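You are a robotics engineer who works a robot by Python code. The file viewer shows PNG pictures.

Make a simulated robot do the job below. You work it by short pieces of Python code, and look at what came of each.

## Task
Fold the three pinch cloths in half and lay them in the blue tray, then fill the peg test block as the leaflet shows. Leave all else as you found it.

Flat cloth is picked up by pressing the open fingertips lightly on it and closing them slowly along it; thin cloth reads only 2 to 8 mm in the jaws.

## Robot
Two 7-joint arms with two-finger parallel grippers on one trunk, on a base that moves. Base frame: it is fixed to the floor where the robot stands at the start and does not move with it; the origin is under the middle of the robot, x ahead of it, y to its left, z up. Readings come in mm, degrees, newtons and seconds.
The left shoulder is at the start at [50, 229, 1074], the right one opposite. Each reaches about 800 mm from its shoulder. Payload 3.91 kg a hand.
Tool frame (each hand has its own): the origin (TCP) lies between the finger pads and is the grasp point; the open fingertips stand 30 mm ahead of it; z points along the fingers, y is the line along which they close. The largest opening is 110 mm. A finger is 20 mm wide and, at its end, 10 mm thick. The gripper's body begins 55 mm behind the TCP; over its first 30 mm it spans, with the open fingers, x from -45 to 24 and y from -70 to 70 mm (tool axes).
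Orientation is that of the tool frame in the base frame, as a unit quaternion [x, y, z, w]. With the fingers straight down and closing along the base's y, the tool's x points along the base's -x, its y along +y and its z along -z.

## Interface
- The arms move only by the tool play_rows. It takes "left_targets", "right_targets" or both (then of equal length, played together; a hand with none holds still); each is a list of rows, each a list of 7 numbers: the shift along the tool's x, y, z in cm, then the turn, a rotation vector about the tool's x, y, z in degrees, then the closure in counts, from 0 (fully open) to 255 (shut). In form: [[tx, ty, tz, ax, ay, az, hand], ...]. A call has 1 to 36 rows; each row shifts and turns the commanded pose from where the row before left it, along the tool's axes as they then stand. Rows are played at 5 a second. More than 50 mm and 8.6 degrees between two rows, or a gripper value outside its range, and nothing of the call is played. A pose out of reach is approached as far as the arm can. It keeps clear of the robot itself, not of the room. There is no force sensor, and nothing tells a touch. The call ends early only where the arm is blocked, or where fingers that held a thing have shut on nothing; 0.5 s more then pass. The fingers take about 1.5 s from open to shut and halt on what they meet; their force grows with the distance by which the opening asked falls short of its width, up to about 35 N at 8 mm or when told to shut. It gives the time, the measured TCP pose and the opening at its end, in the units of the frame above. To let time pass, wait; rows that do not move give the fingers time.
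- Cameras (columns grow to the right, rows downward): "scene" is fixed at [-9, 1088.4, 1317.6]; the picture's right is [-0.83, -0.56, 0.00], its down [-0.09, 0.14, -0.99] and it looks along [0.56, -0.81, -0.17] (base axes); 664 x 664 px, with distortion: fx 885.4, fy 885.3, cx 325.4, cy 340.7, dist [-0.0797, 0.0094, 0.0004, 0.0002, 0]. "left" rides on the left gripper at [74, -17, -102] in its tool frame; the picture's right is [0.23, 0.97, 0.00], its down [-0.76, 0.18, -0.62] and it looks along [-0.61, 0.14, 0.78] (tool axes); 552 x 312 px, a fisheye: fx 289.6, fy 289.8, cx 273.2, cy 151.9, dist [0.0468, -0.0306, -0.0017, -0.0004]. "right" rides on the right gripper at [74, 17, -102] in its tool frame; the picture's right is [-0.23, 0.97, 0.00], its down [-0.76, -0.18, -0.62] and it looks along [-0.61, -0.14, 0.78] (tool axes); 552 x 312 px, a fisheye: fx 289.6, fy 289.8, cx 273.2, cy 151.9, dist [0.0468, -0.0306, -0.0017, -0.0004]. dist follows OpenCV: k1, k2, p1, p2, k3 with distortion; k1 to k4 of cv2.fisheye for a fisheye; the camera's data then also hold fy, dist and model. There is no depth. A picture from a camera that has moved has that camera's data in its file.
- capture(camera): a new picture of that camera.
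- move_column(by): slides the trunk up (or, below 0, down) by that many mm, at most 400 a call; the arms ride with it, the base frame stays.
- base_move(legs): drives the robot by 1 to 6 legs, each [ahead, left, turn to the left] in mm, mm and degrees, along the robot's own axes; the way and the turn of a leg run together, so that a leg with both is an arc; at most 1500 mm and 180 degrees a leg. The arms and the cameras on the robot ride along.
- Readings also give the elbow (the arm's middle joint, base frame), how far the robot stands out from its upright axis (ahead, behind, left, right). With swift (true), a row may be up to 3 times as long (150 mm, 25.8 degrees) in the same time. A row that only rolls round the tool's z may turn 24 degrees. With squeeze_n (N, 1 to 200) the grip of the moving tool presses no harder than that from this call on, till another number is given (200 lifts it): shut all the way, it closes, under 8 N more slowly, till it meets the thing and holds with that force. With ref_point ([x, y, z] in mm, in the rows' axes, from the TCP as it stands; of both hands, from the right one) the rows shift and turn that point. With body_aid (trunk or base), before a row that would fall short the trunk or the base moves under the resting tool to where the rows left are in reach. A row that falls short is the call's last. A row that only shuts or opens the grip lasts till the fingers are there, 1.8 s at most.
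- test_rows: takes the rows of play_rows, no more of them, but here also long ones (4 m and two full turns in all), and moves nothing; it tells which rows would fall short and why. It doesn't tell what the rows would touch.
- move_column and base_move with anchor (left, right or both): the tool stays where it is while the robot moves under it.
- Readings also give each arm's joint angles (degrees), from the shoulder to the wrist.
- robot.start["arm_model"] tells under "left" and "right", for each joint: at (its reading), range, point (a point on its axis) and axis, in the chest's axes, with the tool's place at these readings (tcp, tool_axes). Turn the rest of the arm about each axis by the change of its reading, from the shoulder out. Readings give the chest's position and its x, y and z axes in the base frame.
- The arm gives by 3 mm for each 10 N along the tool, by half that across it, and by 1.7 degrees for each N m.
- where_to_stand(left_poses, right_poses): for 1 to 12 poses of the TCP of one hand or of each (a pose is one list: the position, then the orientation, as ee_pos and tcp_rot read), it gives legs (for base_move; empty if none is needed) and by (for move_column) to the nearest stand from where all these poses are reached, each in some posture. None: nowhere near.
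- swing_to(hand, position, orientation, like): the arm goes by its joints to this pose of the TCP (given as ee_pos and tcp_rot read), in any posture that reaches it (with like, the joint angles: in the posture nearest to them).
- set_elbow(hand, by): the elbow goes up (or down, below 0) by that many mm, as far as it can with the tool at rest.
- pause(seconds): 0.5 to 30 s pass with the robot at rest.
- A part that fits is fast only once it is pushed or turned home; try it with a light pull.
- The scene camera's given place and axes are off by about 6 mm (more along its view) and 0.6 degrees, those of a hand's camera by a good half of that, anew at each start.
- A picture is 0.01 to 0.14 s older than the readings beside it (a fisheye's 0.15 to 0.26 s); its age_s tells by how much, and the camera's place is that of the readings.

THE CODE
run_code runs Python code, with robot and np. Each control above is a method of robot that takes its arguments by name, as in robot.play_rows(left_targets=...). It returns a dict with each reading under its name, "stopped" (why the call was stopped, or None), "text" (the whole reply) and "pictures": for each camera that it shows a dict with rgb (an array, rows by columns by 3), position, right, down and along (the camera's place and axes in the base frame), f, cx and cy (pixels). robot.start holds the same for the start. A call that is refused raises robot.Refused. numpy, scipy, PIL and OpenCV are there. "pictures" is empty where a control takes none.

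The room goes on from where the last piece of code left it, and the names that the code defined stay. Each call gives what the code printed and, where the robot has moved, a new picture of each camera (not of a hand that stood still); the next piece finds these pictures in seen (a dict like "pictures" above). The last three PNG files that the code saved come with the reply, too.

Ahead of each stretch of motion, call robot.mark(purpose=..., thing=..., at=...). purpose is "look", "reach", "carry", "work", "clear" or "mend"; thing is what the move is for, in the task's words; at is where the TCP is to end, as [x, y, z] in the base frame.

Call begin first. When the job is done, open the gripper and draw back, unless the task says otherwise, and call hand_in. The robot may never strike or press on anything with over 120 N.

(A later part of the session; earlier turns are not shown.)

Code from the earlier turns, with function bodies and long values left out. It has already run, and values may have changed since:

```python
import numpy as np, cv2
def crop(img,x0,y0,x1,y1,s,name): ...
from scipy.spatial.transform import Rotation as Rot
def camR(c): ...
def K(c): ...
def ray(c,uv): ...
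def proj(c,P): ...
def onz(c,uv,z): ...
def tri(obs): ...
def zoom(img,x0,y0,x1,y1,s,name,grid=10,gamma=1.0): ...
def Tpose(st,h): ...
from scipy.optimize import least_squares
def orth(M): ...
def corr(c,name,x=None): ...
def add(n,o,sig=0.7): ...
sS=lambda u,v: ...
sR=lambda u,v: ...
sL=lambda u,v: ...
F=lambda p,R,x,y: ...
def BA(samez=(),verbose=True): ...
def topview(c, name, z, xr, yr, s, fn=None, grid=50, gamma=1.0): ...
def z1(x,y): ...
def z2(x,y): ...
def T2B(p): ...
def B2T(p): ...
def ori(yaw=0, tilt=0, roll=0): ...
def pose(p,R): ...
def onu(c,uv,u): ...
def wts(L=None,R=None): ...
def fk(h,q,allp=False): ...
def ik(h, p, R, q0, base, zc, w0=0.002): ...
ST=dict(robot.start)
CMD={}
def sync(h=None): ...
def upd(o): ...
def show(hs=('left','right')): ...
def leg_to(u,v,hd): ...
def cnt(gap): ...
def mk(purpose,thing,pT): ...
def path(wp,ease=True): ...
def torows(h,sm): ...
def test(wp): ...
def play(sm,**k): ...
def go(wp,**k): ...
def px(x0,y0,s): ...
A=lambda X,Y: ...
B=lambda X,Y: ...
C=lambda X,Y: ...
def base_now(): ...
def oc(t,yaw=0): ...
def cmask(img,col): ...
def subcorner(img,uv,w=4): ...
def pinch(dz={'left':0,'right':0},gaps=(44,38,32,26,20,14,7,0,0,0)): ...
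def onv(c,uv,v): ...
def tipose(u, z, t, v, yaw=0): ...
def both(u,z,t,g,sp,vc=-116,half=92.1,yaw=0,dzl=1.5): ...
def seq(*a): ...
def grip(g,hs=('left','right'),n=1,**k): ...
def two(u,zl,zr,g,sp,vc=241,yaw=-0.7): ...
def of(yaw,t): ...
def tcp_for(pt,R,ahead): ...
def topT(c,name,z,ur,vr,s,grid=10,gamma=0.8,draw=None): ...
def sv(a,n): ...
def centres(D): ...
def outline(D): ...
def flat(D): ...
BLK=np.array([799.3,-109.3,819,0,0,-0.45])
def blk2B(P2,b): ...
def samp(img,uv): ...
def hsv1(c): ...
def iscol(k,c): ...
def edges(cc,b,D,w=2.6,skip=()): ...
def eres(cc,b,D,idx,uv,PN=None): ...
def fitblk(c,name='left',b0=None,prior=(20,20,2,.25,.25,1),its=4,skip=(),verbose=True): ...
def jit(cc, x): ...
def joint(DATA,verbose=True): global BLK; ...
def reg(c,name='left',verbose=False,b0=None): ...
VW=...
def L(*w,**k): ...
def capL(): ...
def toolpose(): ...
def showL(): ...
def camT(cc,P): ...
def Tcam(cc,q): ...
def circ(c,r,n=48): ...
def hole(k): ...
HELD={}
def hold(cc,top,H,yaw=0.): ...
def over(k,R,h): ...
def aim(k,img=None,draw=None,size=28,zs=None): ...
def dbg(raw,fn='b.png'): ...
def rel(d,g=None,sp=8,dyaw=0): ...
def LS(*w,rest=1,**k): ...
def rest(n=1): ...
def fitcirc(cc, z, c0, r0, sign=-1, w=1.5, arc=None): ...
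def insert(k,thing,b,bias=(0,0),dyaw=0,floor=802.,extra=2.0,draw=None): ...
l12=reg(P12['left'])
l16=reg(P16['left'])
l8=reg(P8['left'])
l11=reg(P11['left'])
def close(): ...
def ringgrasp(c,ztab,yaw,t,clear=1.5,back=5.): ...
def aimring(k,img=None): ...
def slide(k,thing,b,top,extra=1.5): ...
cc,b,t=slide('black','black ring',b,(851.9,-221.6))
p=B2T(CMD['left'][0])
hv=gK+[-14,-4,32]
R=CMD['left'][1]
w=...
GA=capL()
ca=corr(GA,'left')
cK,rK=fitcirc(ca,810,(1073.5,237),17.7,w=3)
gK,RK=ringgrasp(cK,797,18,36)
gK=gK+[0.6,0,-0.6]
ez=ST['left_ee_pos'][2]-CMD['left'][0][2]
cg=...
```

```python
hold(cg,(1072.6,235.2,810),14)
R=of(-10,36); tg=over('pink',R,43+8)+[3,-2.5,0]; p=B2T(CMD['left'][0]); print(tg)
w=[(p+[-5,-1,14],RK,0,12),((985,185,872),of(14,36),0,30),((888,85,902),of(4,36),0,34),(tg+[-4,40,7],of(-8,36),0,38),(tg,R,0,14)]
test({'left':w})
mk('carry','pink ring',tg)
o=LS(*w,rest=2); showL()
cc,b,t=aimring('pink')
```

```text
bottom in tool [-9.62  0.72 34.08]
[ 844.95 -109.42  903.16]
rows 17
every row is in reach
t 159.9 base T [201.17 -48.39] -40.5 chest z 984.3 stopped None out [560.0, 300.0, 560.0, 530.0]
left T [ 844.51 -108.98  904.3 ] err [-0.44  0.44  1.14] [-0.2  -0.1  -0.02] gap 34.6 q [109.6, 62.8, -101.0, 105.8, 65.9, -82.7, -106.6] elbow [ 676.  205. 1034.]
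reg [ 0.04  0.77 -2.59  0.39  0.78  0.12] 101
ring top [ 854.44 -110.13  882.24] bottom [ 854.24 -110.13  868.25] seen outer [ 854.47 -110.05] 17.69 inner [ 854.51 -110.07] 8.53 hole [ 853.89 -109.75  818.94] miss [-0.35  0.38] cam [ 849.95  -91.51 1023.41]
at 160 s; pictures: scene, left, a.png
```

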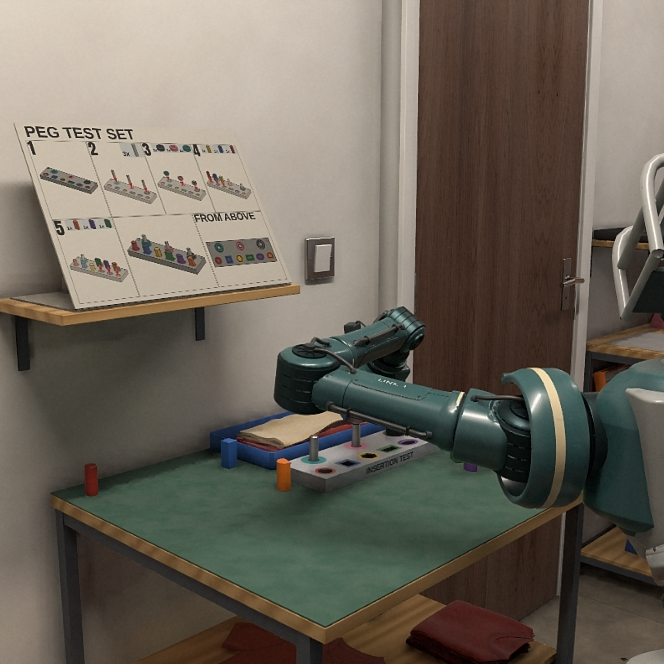

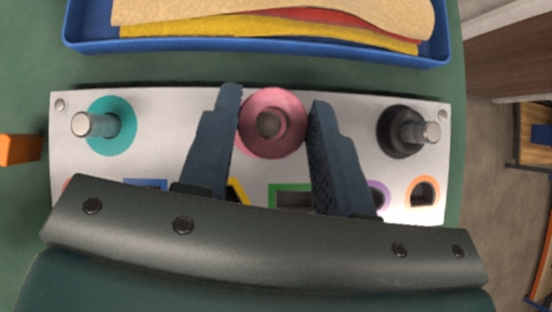

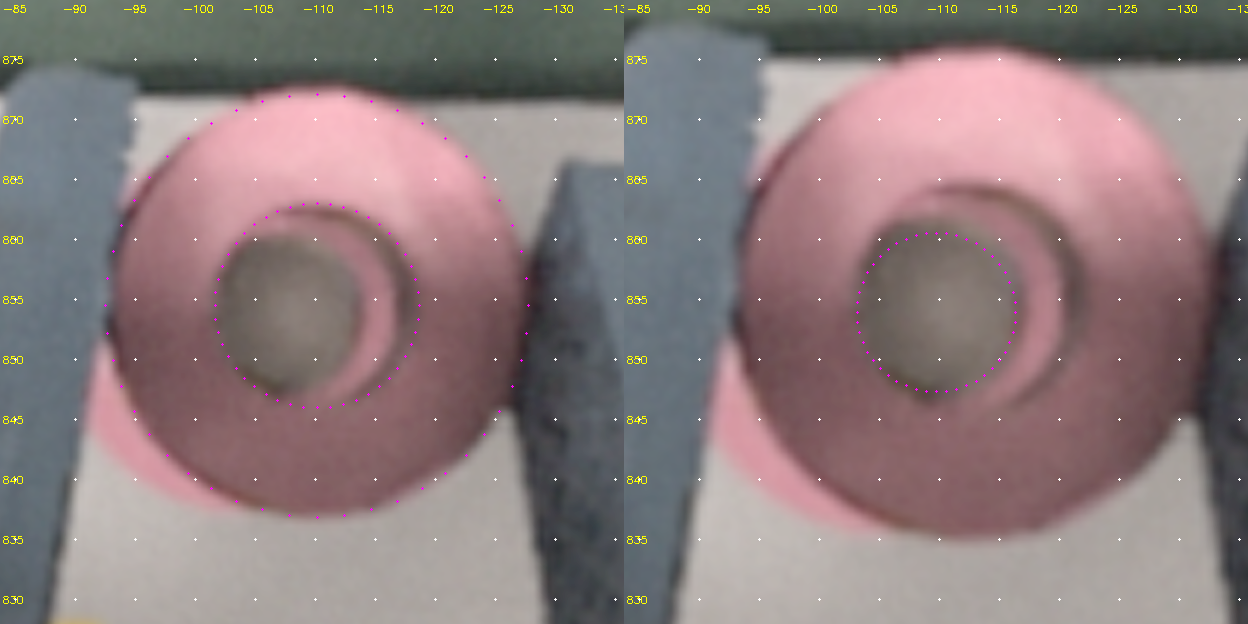

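```python
cc,b,t=slide('pink','pink ring',b,(854,-110.1))
```

```text
t 162.2 base T [201.17 -48.39] -40.5 chest z 985.6 stopped None out [560.0, 300.0, 570.0, 530.0]
left T [ 843.63 -108.51  854.3 ] err [-0.97  0.53  1.89] [-0.31 -0.08 -0.05] gap 34.6 q [105.2, 63.6, -104.8, 107.5, 60.8, -77.3, -102.1] elbow [ 676.  206. 1021.]
reg [-0.45  1.49 -2.57  0.22  0.5   0.16] 90
ring top [ 853.91 -109.59  832.56] bottom [ 853.8  -109.64  818.56] seen outer [ 854.15 -109.35] 17.41 inner [ 853.97 -109.54] 8.68 hole [ 853.89 -109.75  818.94] miss [ 0.09 -0.11] cam [848.5  -90.5  973.63]
at 162 s; pictures: scene, left, a.png
```

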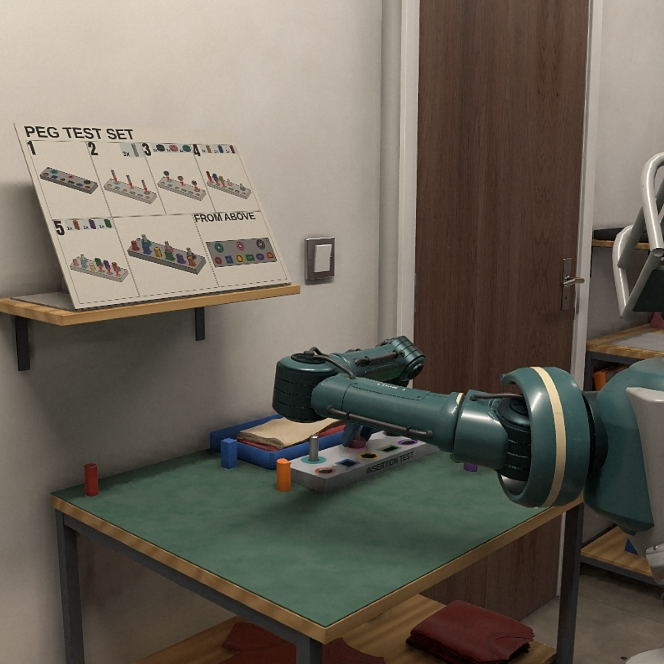

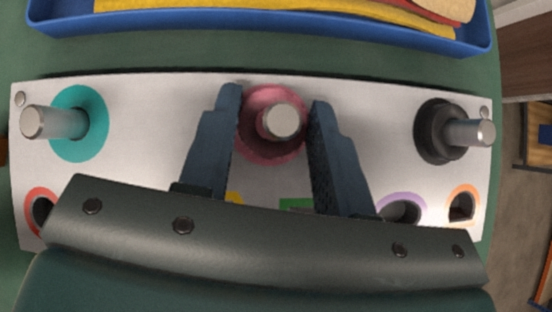

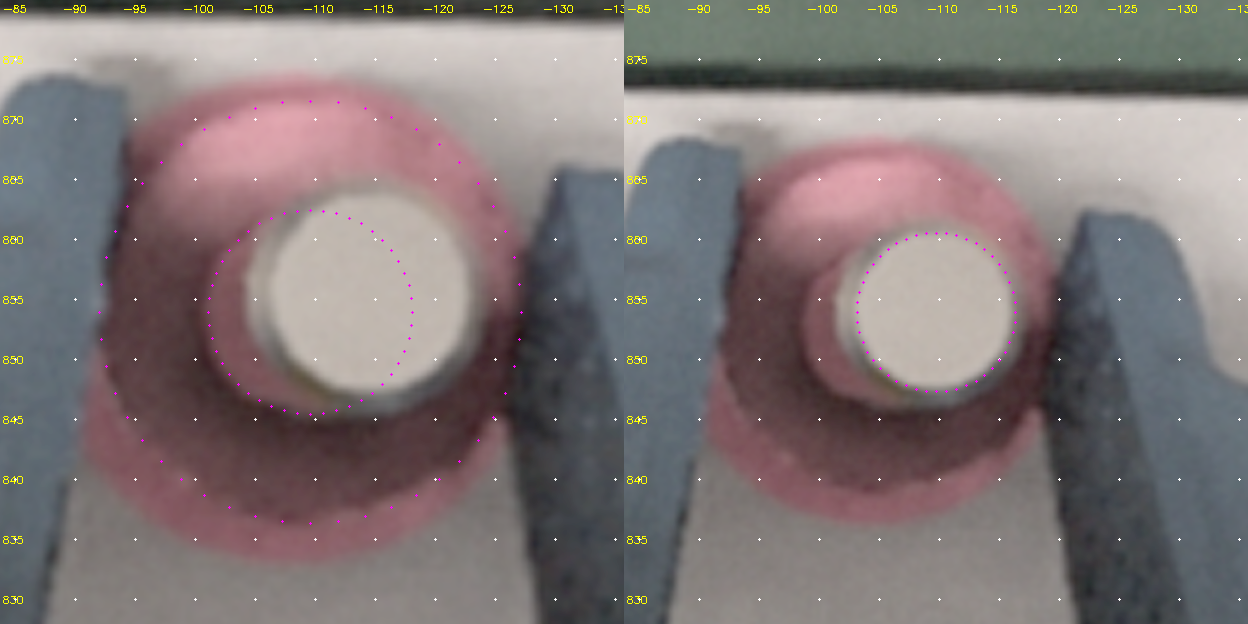

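```python
gK,RK=ringgrasp((509.5,-208),797,-10,17); print(gK)
p=B2T(CMD['left'][0]); hv=gK+[0,0,32]; R=CMD['left'][1]
w=[(p+[-8,1,48],R,48,20),((740,-125,900),of(-10,30),48,42),((550,-190,880),of(-10,19),48,42),(hv,RK,48,22)]
test({'left':w})
mk('clear','pink ring',w[0][0])
o=grip(47,('left',))
mk('reach','teal ring',hv)
o=LS(*w,rest=2); showL()
GA=capL(); ca=corr(GA,'left')
cK,rK=fitcirc(ca,810,(509.5,-208),17.7,w=3); print(cK,rK)
sv(topT(ca,None,810,(470,550),(-260,-160),8,gamma=.7,draw=[circ(cK,rK)]),'a.png')
```

```text
[ 505.79 -207.35  830.11]
rows 14
every row is in reach
t 166.1 base T [201.17 -48.39] -40.5 chest z 984.6 stopped None out [440.0, 300.0, 400.0, 530.0]
left T [ 504.68 -206.83  862.  ] err [-1.1   0.52 -0.11] [-0.16 -0.22  0.17] gap 46.6 q [108.4, 24.4, -94.0, 127.5, 92.7, -94.4, -48.0] elbow [ 670.    5. 1075.]
[ 507.32 -210.49] 17.689500219913153
at 166 s; pictures: scene, left, a.png
```

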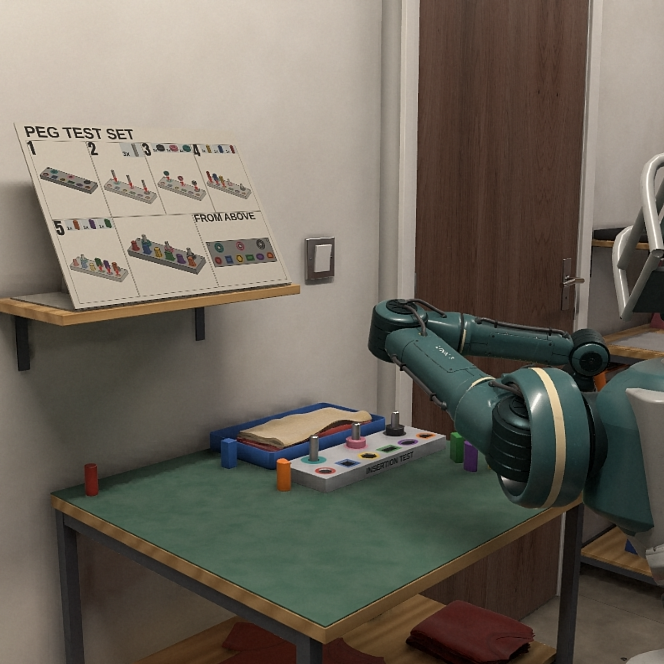

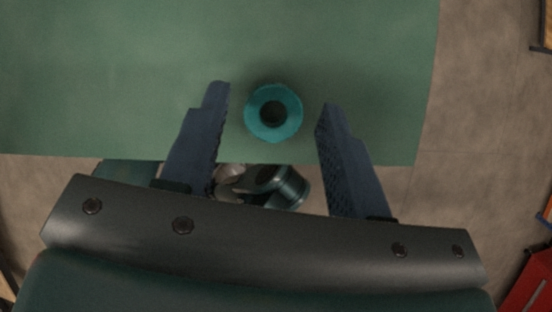

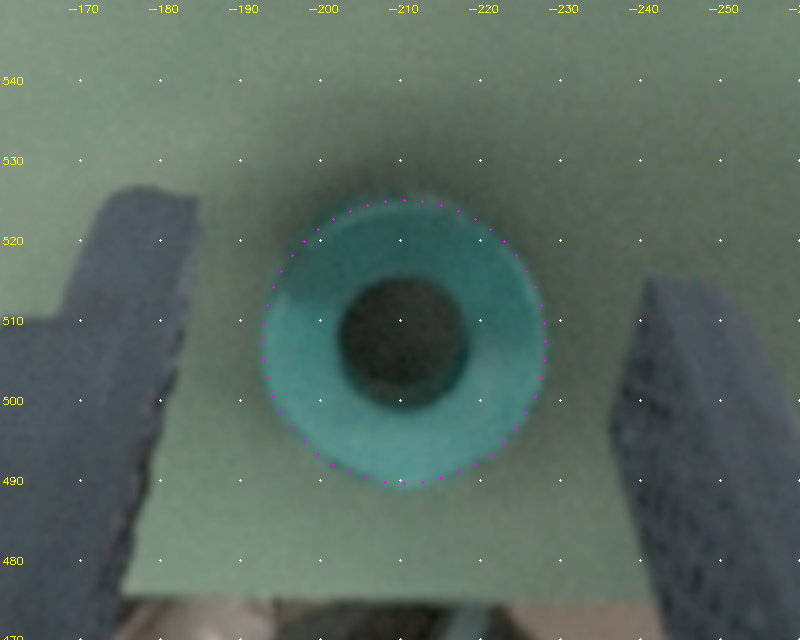

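```python
gK,RK=ringgrasp(cK,797,-10,17,back=4); gK=gK+[0.8,-0.4,-0.3]
mk('reach','teal ring',gK)
o=LS((gK+[0,0,13],RK,47,12),(gK,RK,47,7),rest=0); showL()
ez=ST['left_ee_pos'][2]-CMD['left'][0][2]
if ez<1.8:
    o=close(); showL()
    G1=capL(); cg=corr(G1,'left')
    for z in (808,810,812): print(z,fitcirc(cg,z,cK,17.6,w=1.5),fitcirc(cg,z,cK,8.5,w=1.5))
    c,r=fitcirc(cg,810,cK,17.6,w=1.5)
    sv(topT(cg,None,810,(478,538),(-245,-175),11,grid=5,gamma=.55,draw=[circ(c,r)]),'a.png')
```

```text
t 167.4 base T [201.17 -48.39] -40.5 chest z 984.6 stopped None out [440.0, 300.0, 390.0, 530.0]
left T [ 502.59 -210.29  830.3 ] err [-0.84 -0.23  0.49] [0.12 0.08 0.19] gap 46.6 q [104.9, 23.1, -97.3, 127.5, 87.9, -92.4, -46.4] elbow [ 672.   -6. 1057.]
t 168.4 base T [201.17 -48.39] -40.5 chest z 984.6 stopped None out [440.0, 300.0, 390.0, 530.0]
left T [ 502.57 -210.19  830.3 ] err [-0.85 -0.13  0.49] [0.12 0.08 0.19] gap 34.2 q [104.9, 23.1, -97.3, 127.5, 87.9, -92.4, -46.4] elbow [ 672.   -6. 1057.]
808 (array([ 506.88, -211.5 ]), np.float64(17.746531041627073)) (array([ 506.54, -211.42]), np.float64(8.535223248796138))
810 (array([ 507.4 , -211.29]), np.float64(17.527893570044863)) (array([ 507.14, -211.26]), np.float64(8.410820236189343))
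812 (array([ 508.06, -211.19]), np.float64(17.225753174430313)) (array([ 507.73, -211.11]), np.float64(8.29037165761316))
at 168 s; pictures: scene, left, a.png
```

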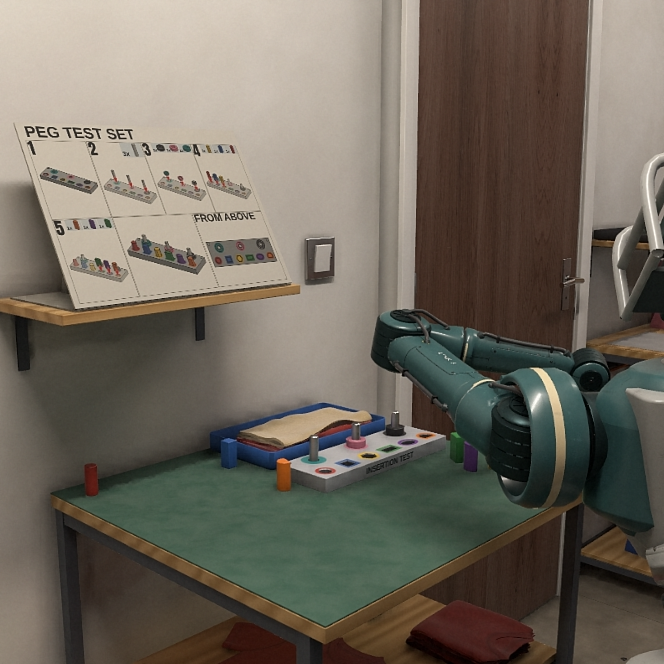

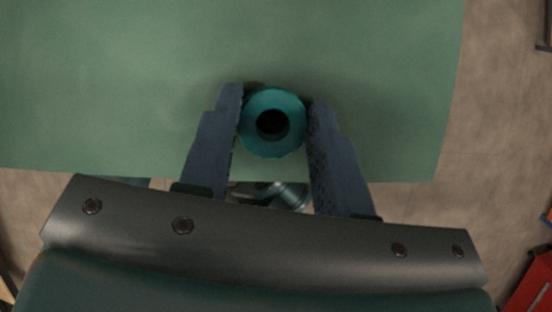

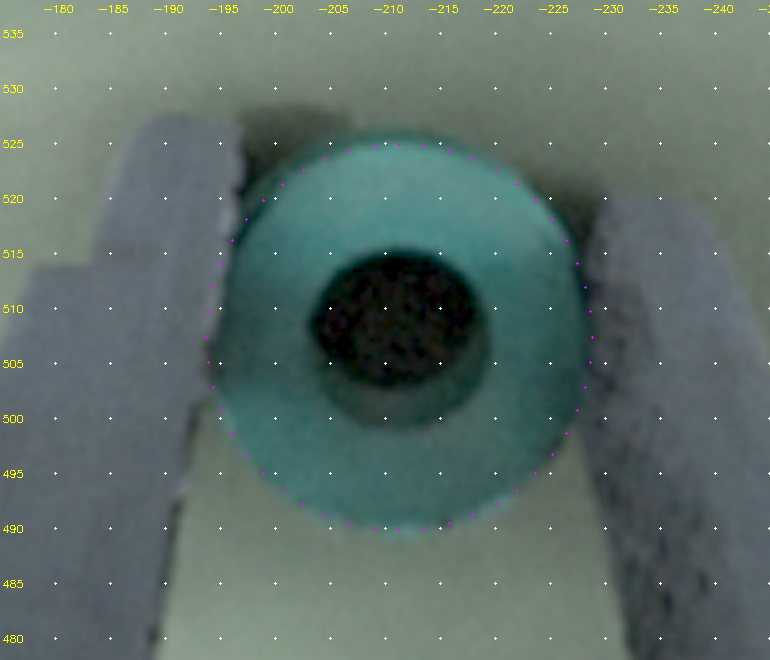

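```python
hold(cg,(507.1,-211.3,809.3),14)
R=of(-10,17); tg=over('teal',R,43+8)+[2,-1.5,0]; p=B2T(CMD['left'][0]); print(tg)
w=[(p+[3,3,16],RK,0,12),((600,-150,880),R,0,34),(tg+[-45,-27,6],R,0,42),(tg,R,0,16)]
test({'left':w})
mk('carry','teal ring',tg)
o=LS(*w,rest=2); showL()
cc,b,t=aimring('teal')
```

```text
bottom in tool [-5.72  0.38 34.84]
[852.83   1.5  904.85]
rows 15
every row is in reach
t 171.9 base T [201.17 -48.39] -40.5 chest z 984.8 stopped None out [510.0, 300.0, 580.0, 530.0]
left T [851.72   2.02 905.5 ] err [-1.11  0.53  0.65] [ 0.1  -0.15  0.09] gap 34.2 q [109.0, 75.2, -94.2, 98.1, 83.1, -93.1, -128.5] elbow [ 649.  262. 1016.]
reg [ 0.71  0.74 -3.8   0.11  0.97 -0.09] 134
ring top [854.76   1.73 881.5 ] bottom [854.56   1.72 867.5 ] seen outer [854.6    1.69] 17.48 inner [854.65   1.69] 8.66 hole [855.41   1.8  818.86] miss [0.85 0.08] cam [ 896.88   11.87 1016.4 ]
at 172 s; pictures: scene, left, a.png
```

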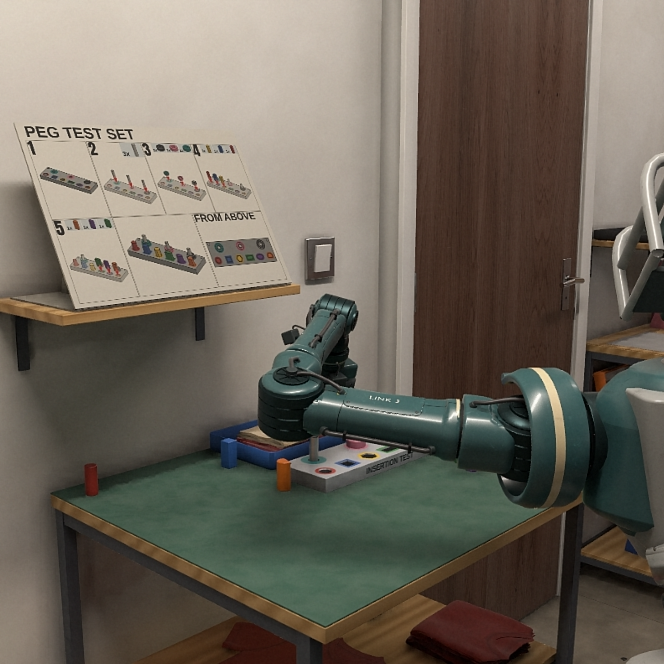

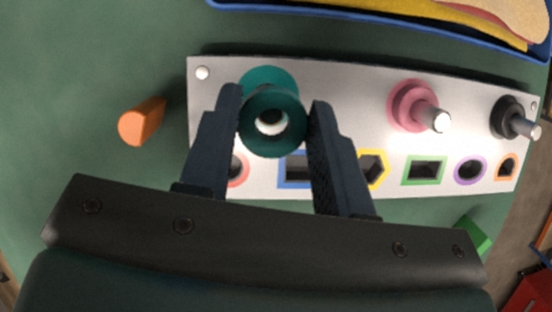

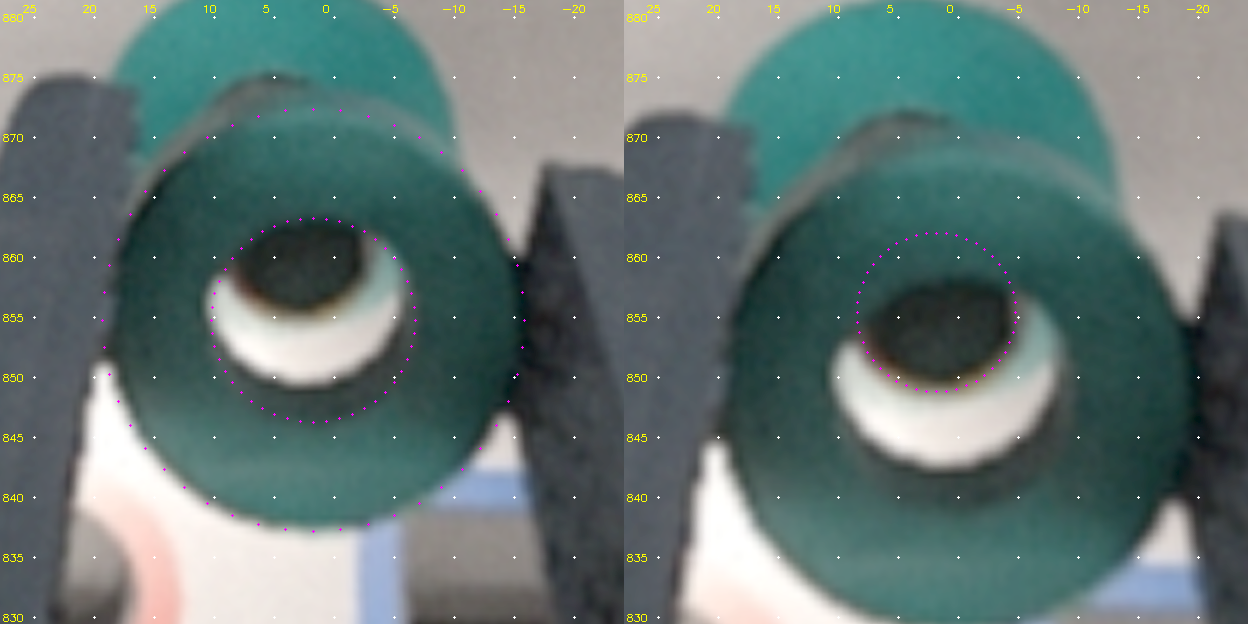

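```python
PO=capL()
cc,b,t=slide('teal','teal ring',b,(855.5,1.7))
```

```text
t 174.0 base T [201.17 -48.39] -40.5 chest z 985.3 stopped None out [510.0, 300.0, 590.0, 530.0]
left T [852.68   1.67 856.7 ] err [-1.    0.09  1.86] [ 0.08 -0.26  0.09] gap 34.2 q [106.5, 76.7, -99.8, 100.3, 80.9, -85.3, -126.7] elbow [ 646.  269. 1008.]
reg [ 0.92  0.1  -3.25  0.16  1.12 -0.06] 155
ring top [855.53   0.9  832.96] bottom [855.33   0.89 818.96] seen outer [855.3    0.57] 17.92 inner [854.97   0.78] 8.92 hole [855.41   1.8  818.86] miss [0.08 0.91] cam [897.64  11.03 967.86]
at 174 s; pictures: scene, left, a.png
```

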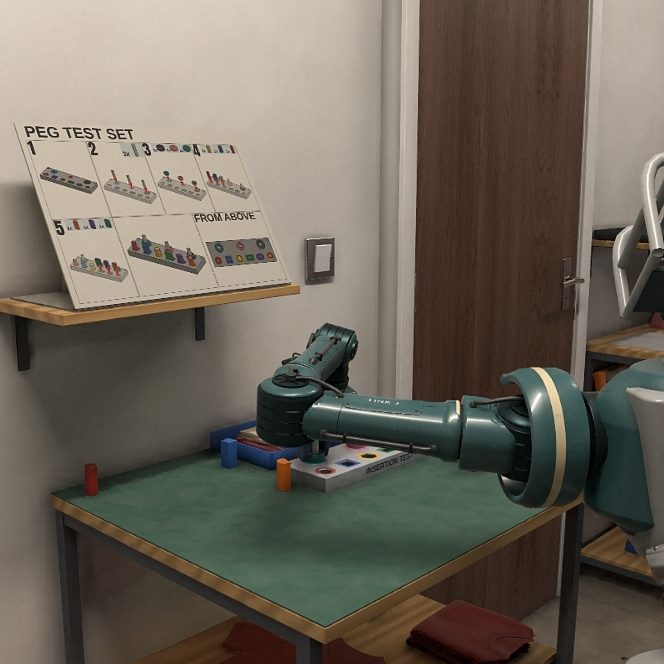

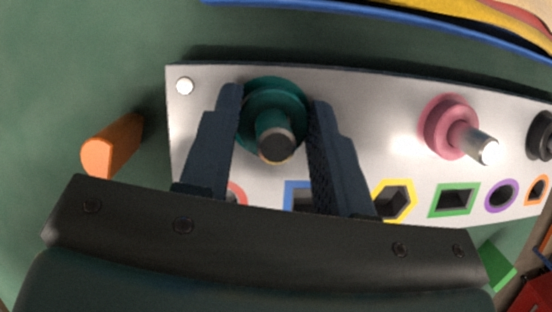

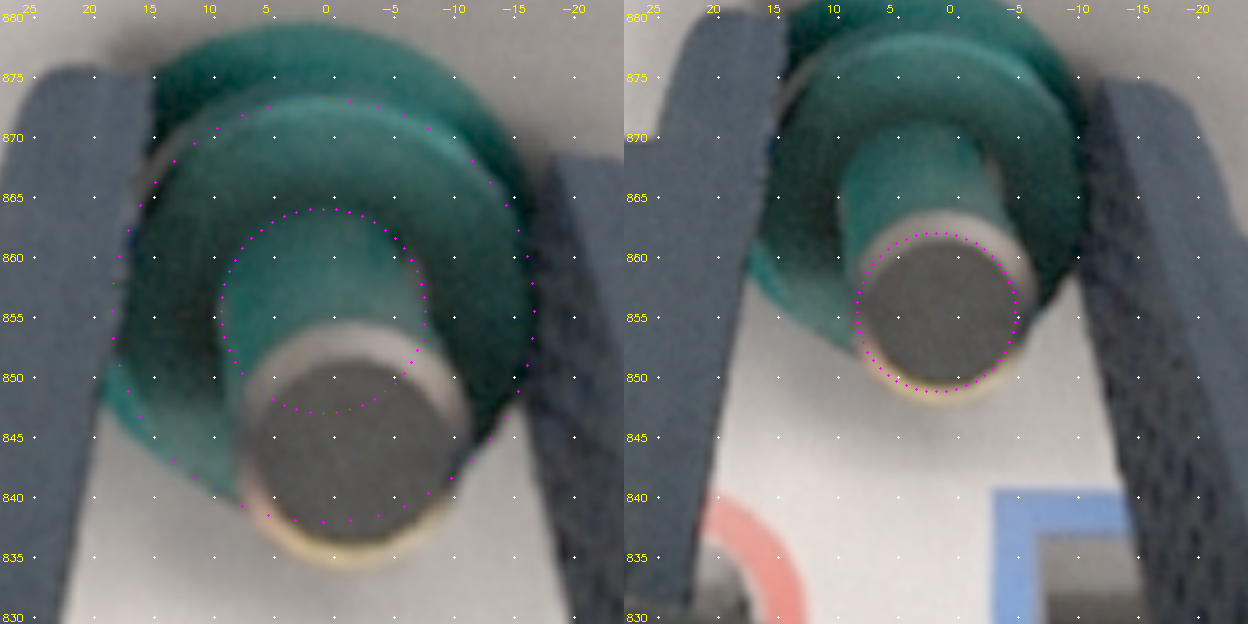

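```python
def shape(k):
    th=np.arange(40)*2*np.pi/40; cs=np.c_[np.cos(th),np.sin(th)]
    def poly(n,hs,ts,m=9):
        P=[];N=[]
        for nn,h,t in zip(n,hs,ts):
            nn=np.array(nn,float); tt=np.array([-nn[1],nn[0]])
            for f in np.linspace(-.75,.75,m): P.append(nn*h+tt*t*f);N.append(nn)
        return np.array(P),np.array(N)
    sq=[(1,0),(0,1),(-1,0),(0,-1)]
    if k=='red': return cs*10.5,cs
    if k=='blue': return poly(sq,[10.1]*4,[10.1]*4)
    if k=='green': return poly(sq,[7.3,14.8]*2,[14.8,7.3]*2)
    if k=='yellow': return poly([(np.cos(a),np.sin(a)) for a in np.radians(np.arange(6)*60)],[11.8]*6,[6.8]*6,6)
    if k=='purple':
        N=cs/[9.4,15.3]; return cs*[9.4,15.3],N/np.linalg.norm(N,axis=1)[:,None]
    if k=='orange':
        m=cs[:,0]>-0.4; P,N=poly([(-1,0)],[6.5],[10.6],12); return np.r_[cs[m]*12.4,P],np.r_[cs[m],N]
def rot2(a): a=np.radians(a); return np.array([[np.cos(a),-np.sin(a)],[np.sin(a),np.cos(a)]])
def shp(k,c,yaw,off=0): P,N=shape(k); return (P+N*off)@rot2(yaw).T+np.array(c[:2])
def fitshape(cc,k,z,c0,yaw0,ws=(2.5,1.5,1.2)):
    P,N=shape(k); x=np.r_[c0[0],c0[1],yaw0,0.]
    for w in ws:
        t=np.linspace(-w,w,31); Pw=shp(k,x[:2],x[2],x[3]); Nw=N@rot2(x[2]).T
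        Q=Pw[:,None]+Nw[:,None]*t[None,:,None]; uv=proj(cc,T2B(np.c_[Q.reshape(-1,2),np.full(Q.size//2,z)])).reshape(len(P),-1,2)
        col=samp(cc['rgb'],uv); g=np.linalg.norm(col[:,4:]-col[:,:-4],axis=-1); j=g.argmax(1); wt=g.max(1); E=Pw+Nw*t[j+2][:,None]; wt=np.minimum(wt/np.median(wt),1)
        x=least_squares(lambda y:np.r_[((E-shp(k,y[:2],y[2],y[3]))*(N@rot2(y[2]).T)).sum(1)/.2*wt,(y[2]-yaw0)/20],x,loss='cauchy').x
    return x
def peggrasp(c,ztop,yaw,t,down=12.,ahead=18.):
    R=of(yaw,t); return np.array([c[0],c[1],ztop-down])-B2T(R.apply([0,0,ahead])),R
def viewpeg(cc,k,z,x,fn='a.png',gamma=.7,sz=30): sv(topT(cc,None,z,(x[0]-sz,x[0]+sz),(x[1]-sz*1.3,x[1]+sz*1.3),11,grid=5,gamma=gamma,draw=[shp(k,x[:2],x[2],x[3])]),fn)
POs=capL()
for k,c0,y0,vs in [('yellow',(639.5,-241.3),35.4,('r16','r5','r1','l18')),('purple',(666,-203.3),73,('r16','r5','r1')),('green',(713,-229),53,('r5','r1','l18'))]:
    print(k,[fitshape(VW[v],k,843,c0,y0) for v in vs])
print('orange',[fitshape(x,'orange',843,(839,90),72) for x in (reg(PO),reg(POs),l8,l11)])
print('blue',[fitshape(x,'blue',843,(991,79),1) for x in (l12,l16,l8)])
gK,RK=peggrasp((638.5,-242.5),845.5,65,30); hv=gK+[0,0,34]; print(gK)
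p=B2T(CMD['left'][0]); R=CMD['left'][1]
w=[(p+[-6,0,46],R,46,20),((780,-70,900),of(15,22),42,40),(hv+[18,22,8],of(58,29),36,40),(hv,RK,36,18)]
test({'left':w})
mk('clear','teal ring',w[0][0])
o=grip(47,('left',))
mk('reach','yellow hex peg',hv)
o=LS(*w,rest=2); showL()
GA=capL(); ca=corr(GA,'left')
x=fitshape(ca,'yellow',845.5,(638.5,-242.5),35.4); print(x); viewpeg(ca,'yellow',845.5,x)
```

```text
yellow [array([ 639.38, -241.13,   34.35,    0.06]), array([ 639.05, -240.81,   36.9 ,   -0.11]), array([ 639.74, -241.75,   35.49,   -0.07]), array([ 639.55, -241.22,   35.34,   -0.02])]
purple [array([ 666.45, -203.15,   75.78,   -0.6 ]), array([ 665.73, -203.6 ,   72.12,   -0.39]), array([ 666.22, -204.01,   74.54,   -0.23])]
green [array([ 713.24, -229.27,   53.95,   -0.18]), array([ 712.66, -229.53,   55.67,    0.26]), array([ 713.13, -229.19,   55.36,    0.03])]
orange [array([839.87,  89.76,  72.53,  -0.78]), array([839.83,  89.62,  72.59,  -1.02]), array([838.94,  90.42,  73.73,  -0.01]), array([838.82,  90.54,  73.92,   0.15])]
blue [array([990.49,  78.98,   3.6 ,   0.07]), array([991.12,  79.41,   1.74,  -0.06]), array([990.95,  79.33,   2.17,   0.54])]
[ 634.7  -250.66  849.09]
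rows 16
every row is in reach
t 178.3 base T [201.17 -48.39] -40.5 chest z 985.5 stopped None out [540.0, 300.0, 350.0, 530.0]
left T [ 633.2  -250.68  883.6 ] err [-1.49 -0.02  0.52] [-0.04 -0.27  0.21] gap 35.3 q [117.0, 11.7, -116.7, 82.9, 112.4, -104.1, -14.0] elbow [ 630.  -46. 1117.]
[ 637.97 -242.21   35.98   -0.2 ]
at 178 s; pictures: scene, left, a.png
```

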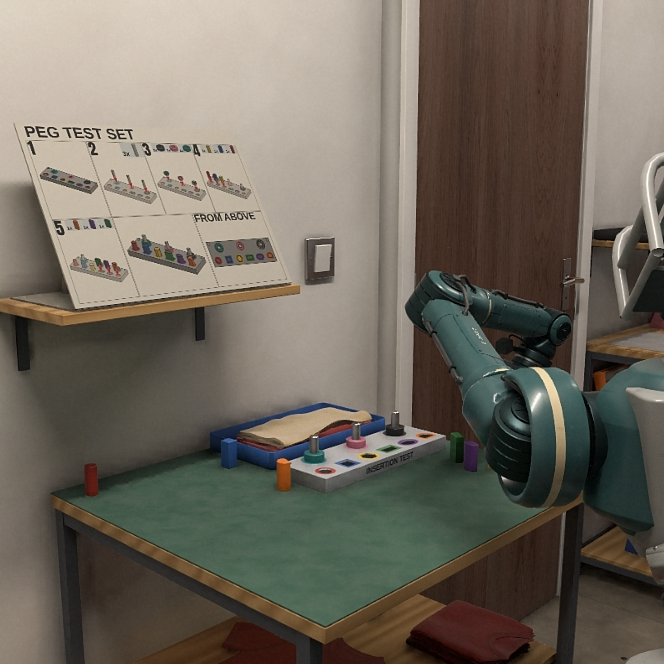

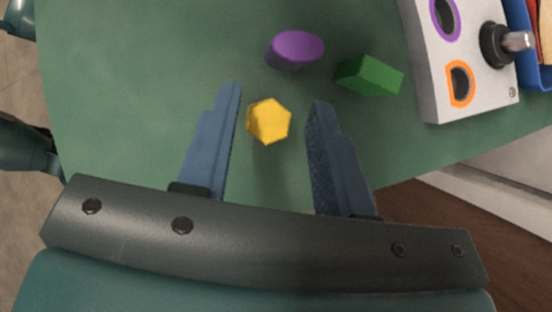

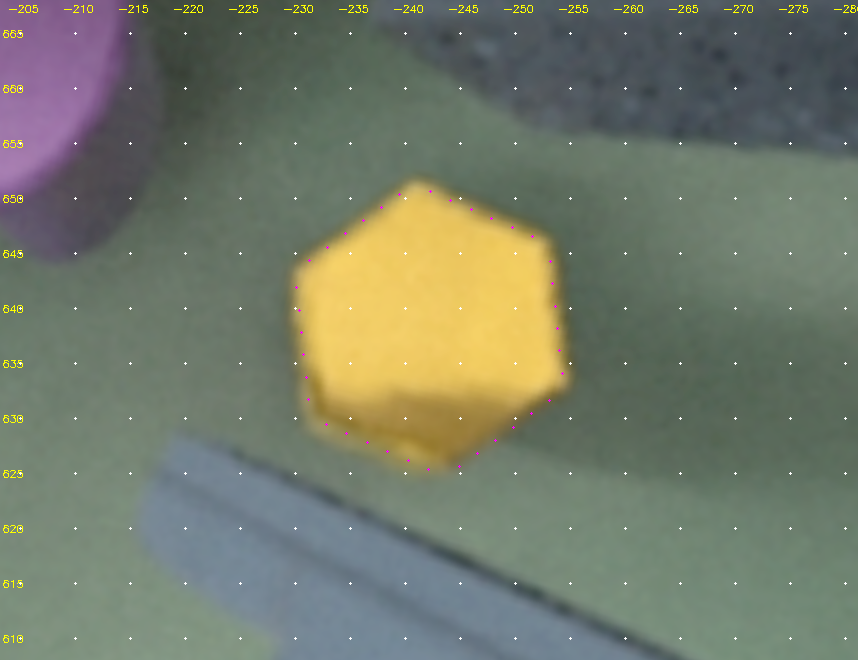

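```python
print(reg(GA,verbose=True)['position'])
gK,RK=peggrasp(x,844.5,65.7,30); gK=gK+[1.2,0,-0.5]
mk('reach','yellow hex peg',gK)
o=LS((gK+[0,0,16],RK,36,12),(gK,RK,36,9),rest=0); o=close(); showL()
G1=capL(); cg=corr(G1,'left'); cr=reg(G1,verbose=True)
for z in (842,844.5): print(z,fitshape(cg,'yellow',z,x[:2],x[2]))
x=fitshape(cr,'yellow',843,x[:2],x[2]); print('reg',x); viewpeg(cr,'yellow',843,x)
```

```text
reg [ 1.57  0.43 -0.35 -0.04  0.18  0.11] 75
[ 583.48 -322.23 1004.3 ]
t 180.7 base T [201.17 -48.39] -40.5 chest z 985.5 stopped None out [540.0, 300.0, 350.0, 530.0]
left T [ 634.28 -250.41  848.  ] err [-1.19  0.    0.41] [-0.06 -0.35 -0.19] gap 22.5 q [113.2, 11.7, -117.8, 83.7, 109.9, -101.1, -12.0] elbow [ 636.  -51. 1098.]
reg [ 1.31  0.13  0.07 -0.01  0.13  0.15] 68
842 [ 639.34 -242.17   36.28   -0.39]
844.5 [ 639.1  -241.98   36.12   -0.61]
reg [ 640.29 -241.83   36.33   -0.45]
at 181 s; pictures: scene, left, a.png
```

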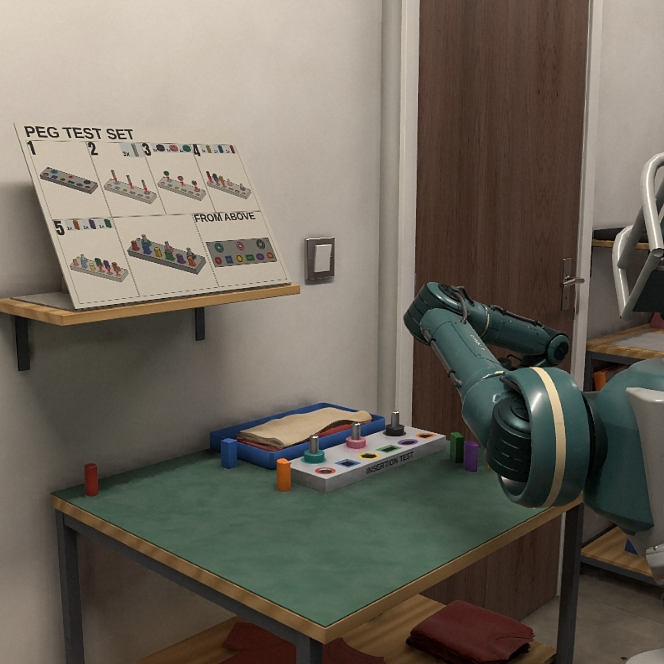

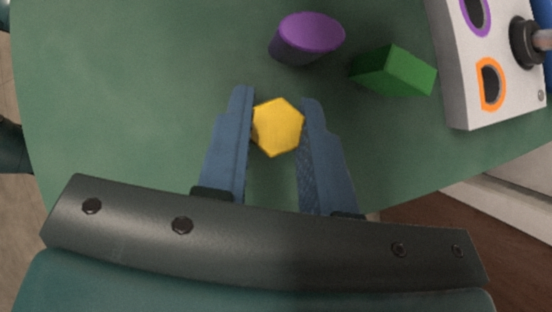

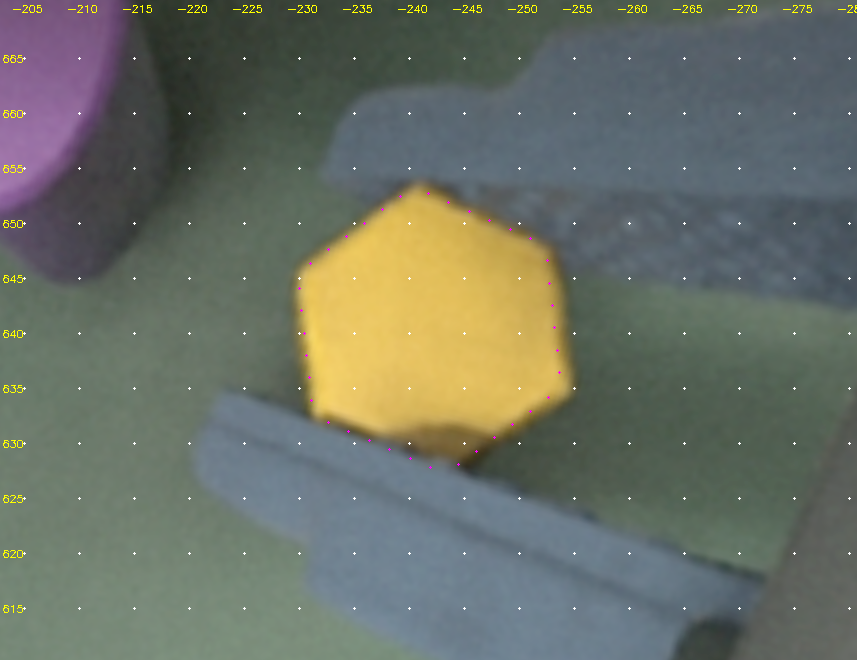

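```python
hold(cr,(640.1,-242.25,843),49,yaw=35.9)
R=of(29.0,30); tg=over('yellow',R,7)+[2,0,2]; p=B2T(CMD['left'][0]); print(tg)
w=[(p+[0,0,30],RK,0,16),(p+[8,14,57],of(62,30),0,20),(tg+[-55,-55,22],of(40,30),0,36),(tg+[-8,-8,8],of(30,30),0,28),(tg,R,0,10)]
test({'left':w})
mk('carry','yellow hex peg',tg)
o=LS(*w,rest=2); showL()
def aimpeg(k):
    cc,b,t=aim(k); d=B2T(camR(cc)@HELD['dirc']); yw=np.degrees(np.arctan2(d[1],d[0])); h=hole(k)
    x=fitshape(cc,k,t[2],t[:2],yw,ws=(1.5,1.2)); print('seen top',x)
    sv(np.hstack([topT(cc,None,z,(h[0]-28,h[0]+28),(h[1]-30,h[1]+30),11,grid=5,draw=dd) for z,dd in((819,[shp(k,h,BLK[5],6.85)]),(t[2],[shp(k,t,yw)]))]),'a.png')
    return cc,b,t,yw
cc,b,t,yw=aimpeg('yellow')
```

```text
bottom in tool [-18.61   1.61  51.65]
[792.17 -84.42 882.06]
rows 13
every row is in reach
t 183.8 base T [201.17 -48.39] -40.5 chest z 983.9 stopped None out [520.0, 300.0, 530.0, 530.0]
left T [791.91 -84.24 882.2 ] err [-0.26  0.18  0.14] [-0.03 -0.03 -0.06] gap 22.5 q [127.3, 50.9, -126.7, 106.2, 83.3, -91.8, -62.8] elbow [ 668.  163. 1100.]
reg [-0.14  0.19 -2.46 -0.1   0.82  0.14] 110
bottom [797.65 -80.38 825.96] top [798.34 -80.33 874.96] hole [799.45 -81.12 819.03] miss [ 1.8  -0.73] lean deg [0.81 0.06] yaw -0.63
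seen top [798.52 -80.01  -0.01  -0.21]
at 184 s; pictures: scene, left, a.png
```

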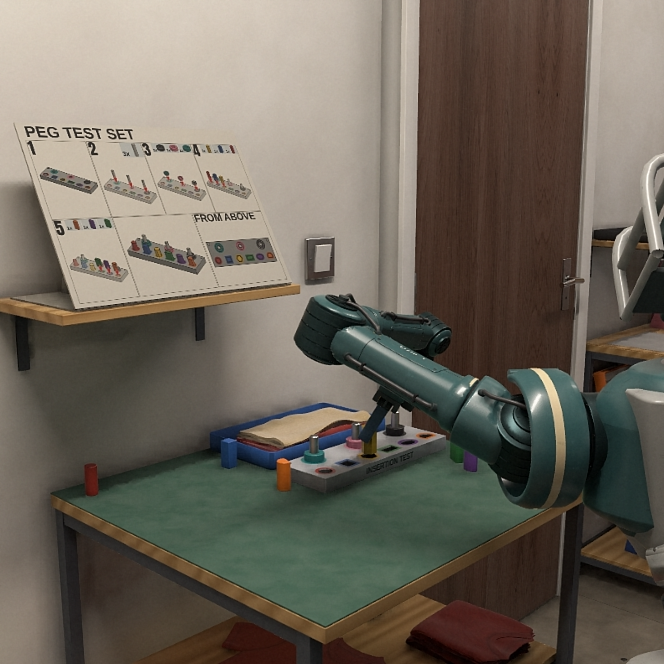

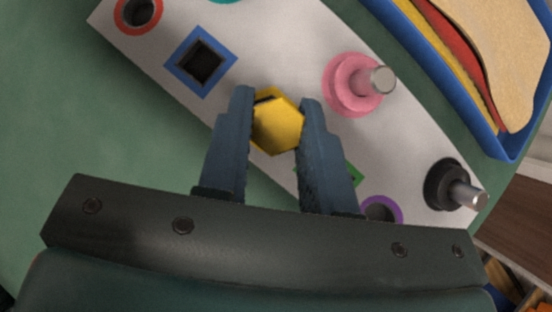

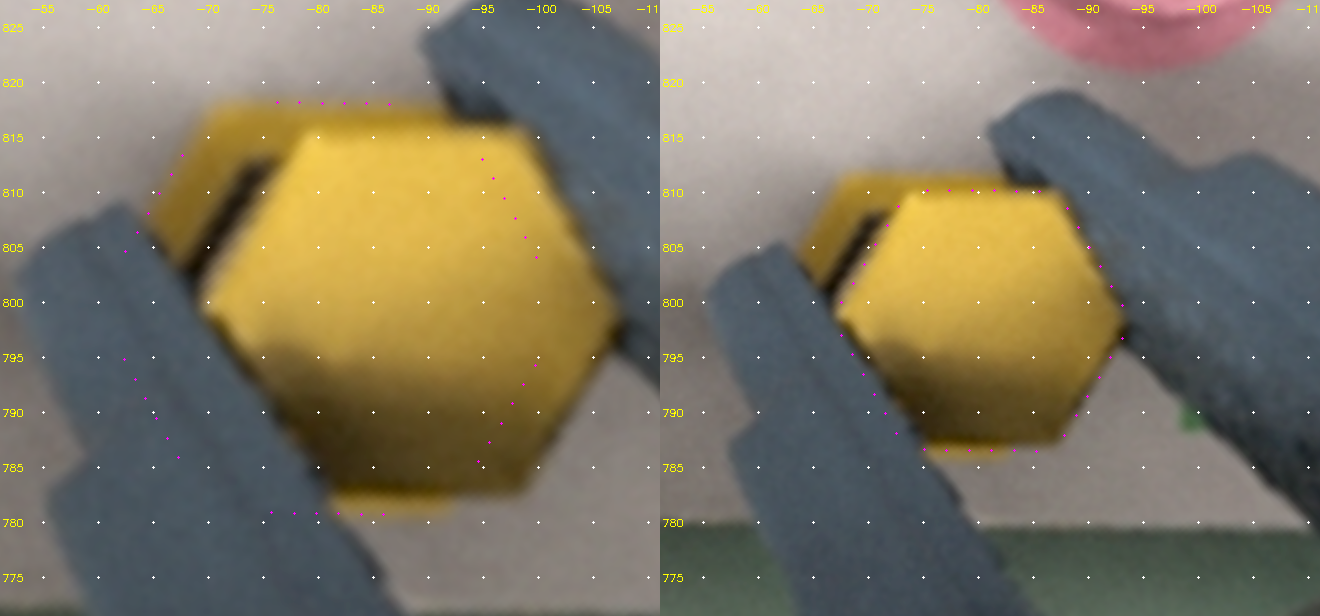

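```python
def insertpeg(k,thing,cc,b,t,yw,per=360,bias=(0,0),lf=0.7,floor=802.,extra=2.0):
    h=hole(k); ax=(t-b)/np.linalg.norm(t-b); dy=0 if per is None else (BLK[5]-yw+per/2)%per-per/2
    rv=np.array([ax[1]*lf,-ax[0]*lf,np.radians(dy)]); dR=Rot.from_rotvec(T2B(rv))
    p,R,_=CMD['left']; piv=p+R.apply(HELD['bot_tool']); p2=B2T(piv+dR.apply(p-piv)); R2=dR*R
    d=(h-b)[:2]+bias; print('shift',d,'turn',np.degrees(rv))
    W=lambda z,sp:(p2+[d[0],d[1],z-b[2]],R2,0,sp)
    mk('work',thing,W(floor,1)[0])
    o=LS(W(821,3),W(814,4),W(floor-extra,6)); showL()
    return aimpeg(k)
cc,b,t,yw=insertpeg('yellow','yellow hex peg',cc,b,t,yw,per=60,bias=(-.1,0))
```

```text
shift [ 1.7  -0.73] turn [ 0.04 -0.57 -0.15]
t 185.5 base T [201.17 -48.39] -40.5 chest z 985.2 stopped None out [520.0, 300.0, 540.0, 530.0]
left T [792.44 -85.07 857.5 ] err [-0.89  0.09  1.5 ] [-0.12 -0.1   0.16] gap 22.5 q [121.3, 52.1, -123.6, 107.2, 78.6, -91.7, -60.5] elbow [ 676.  161. 1081.]
reg [ 0.27  0.89 -1.14 -0.13  0.83  0.16] 114
bottom [799.14 -80.83 802.45] top [799.2  -80.72 851.45] hole [799.45 -81.12 819.03] miss [ 0.3  -0.29] lean deg [0.07 0.13] yaw -0.56
seen top [799.43 -80.59  -0.05  -0.28]
at 186 s; pictures: scene, left, a.png
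```

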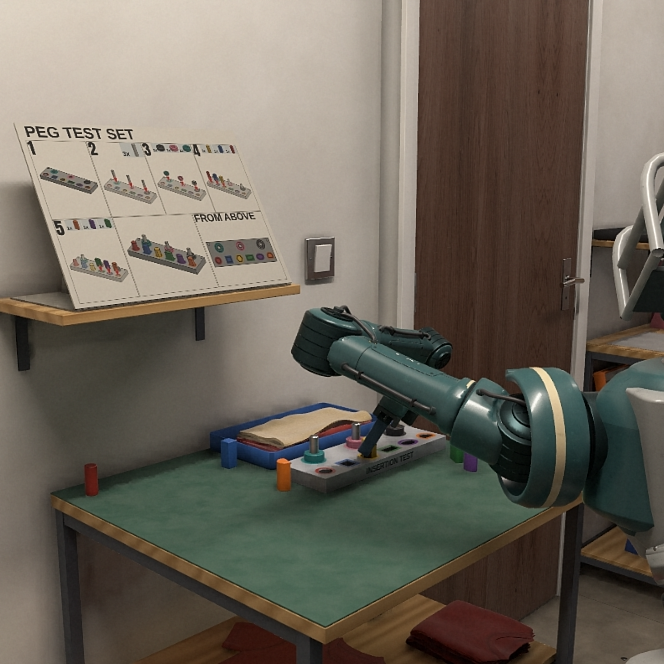

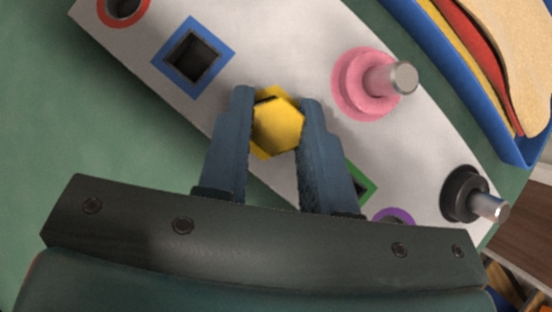

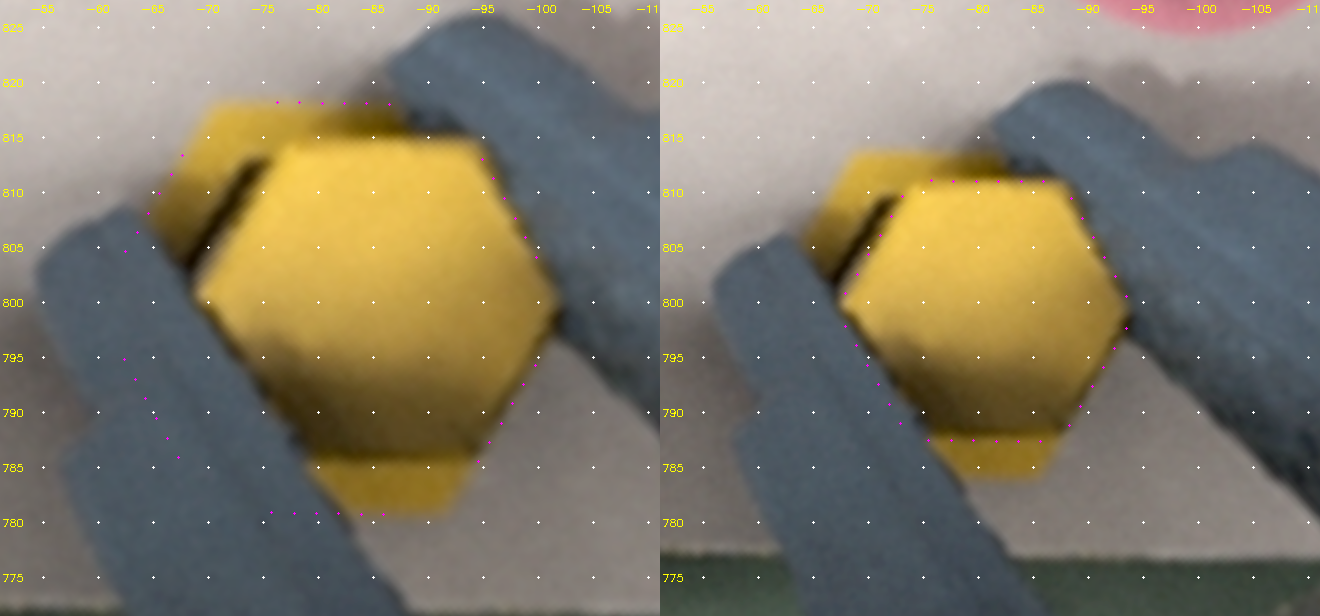

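```python
gK,RK=peggrasp((994,80),846,2.3,32); hv=gK+[-6,0,32]; print(gK)
p=B2T(CMD['left'][0]); R=CMD['left'][1]
w=[(p+[-5,-2,42],R,35,20),((880,10,899),of(14,32),33,34),(hv+[-25,-8,5],of(4,32),32,32),(hv,RK,32,18)]
test({'left':w})
mk('clear','yellow hex peg',w[0][0])
o=grip(34,('left',))
mk('reach','blue square peg',hv)
o=LS(*w,rest=2); showL()
GA=capL(); ca=corr(GA,'left')
x=fitshape(ca,'blue',846,(994,80),2.3); print(x); viewpeg(ca,'blue',846,x,gamma=.55)
```

```text
[984.47  79.62 849.26]
rows 12
every row is in reach
t 189.0 base T [201.17 -48.39] -40.5 chest z 985.1 stopped None out [540.0, 300.0, 630.0, 530.0]
left T [977.2   79.74 881.4 ] err [-1.26  0.12  0.14] [0.03 0.14 0.18] gap 31.5 q [123.0, 74.6, -121.6, 80.1, 74.4, -70.1, -130.6] elbow [ 645.  266. 1030.]
[995.91  80.41   1.16  -0.25]
at 189 s; pictures: scene, left, a.png
```

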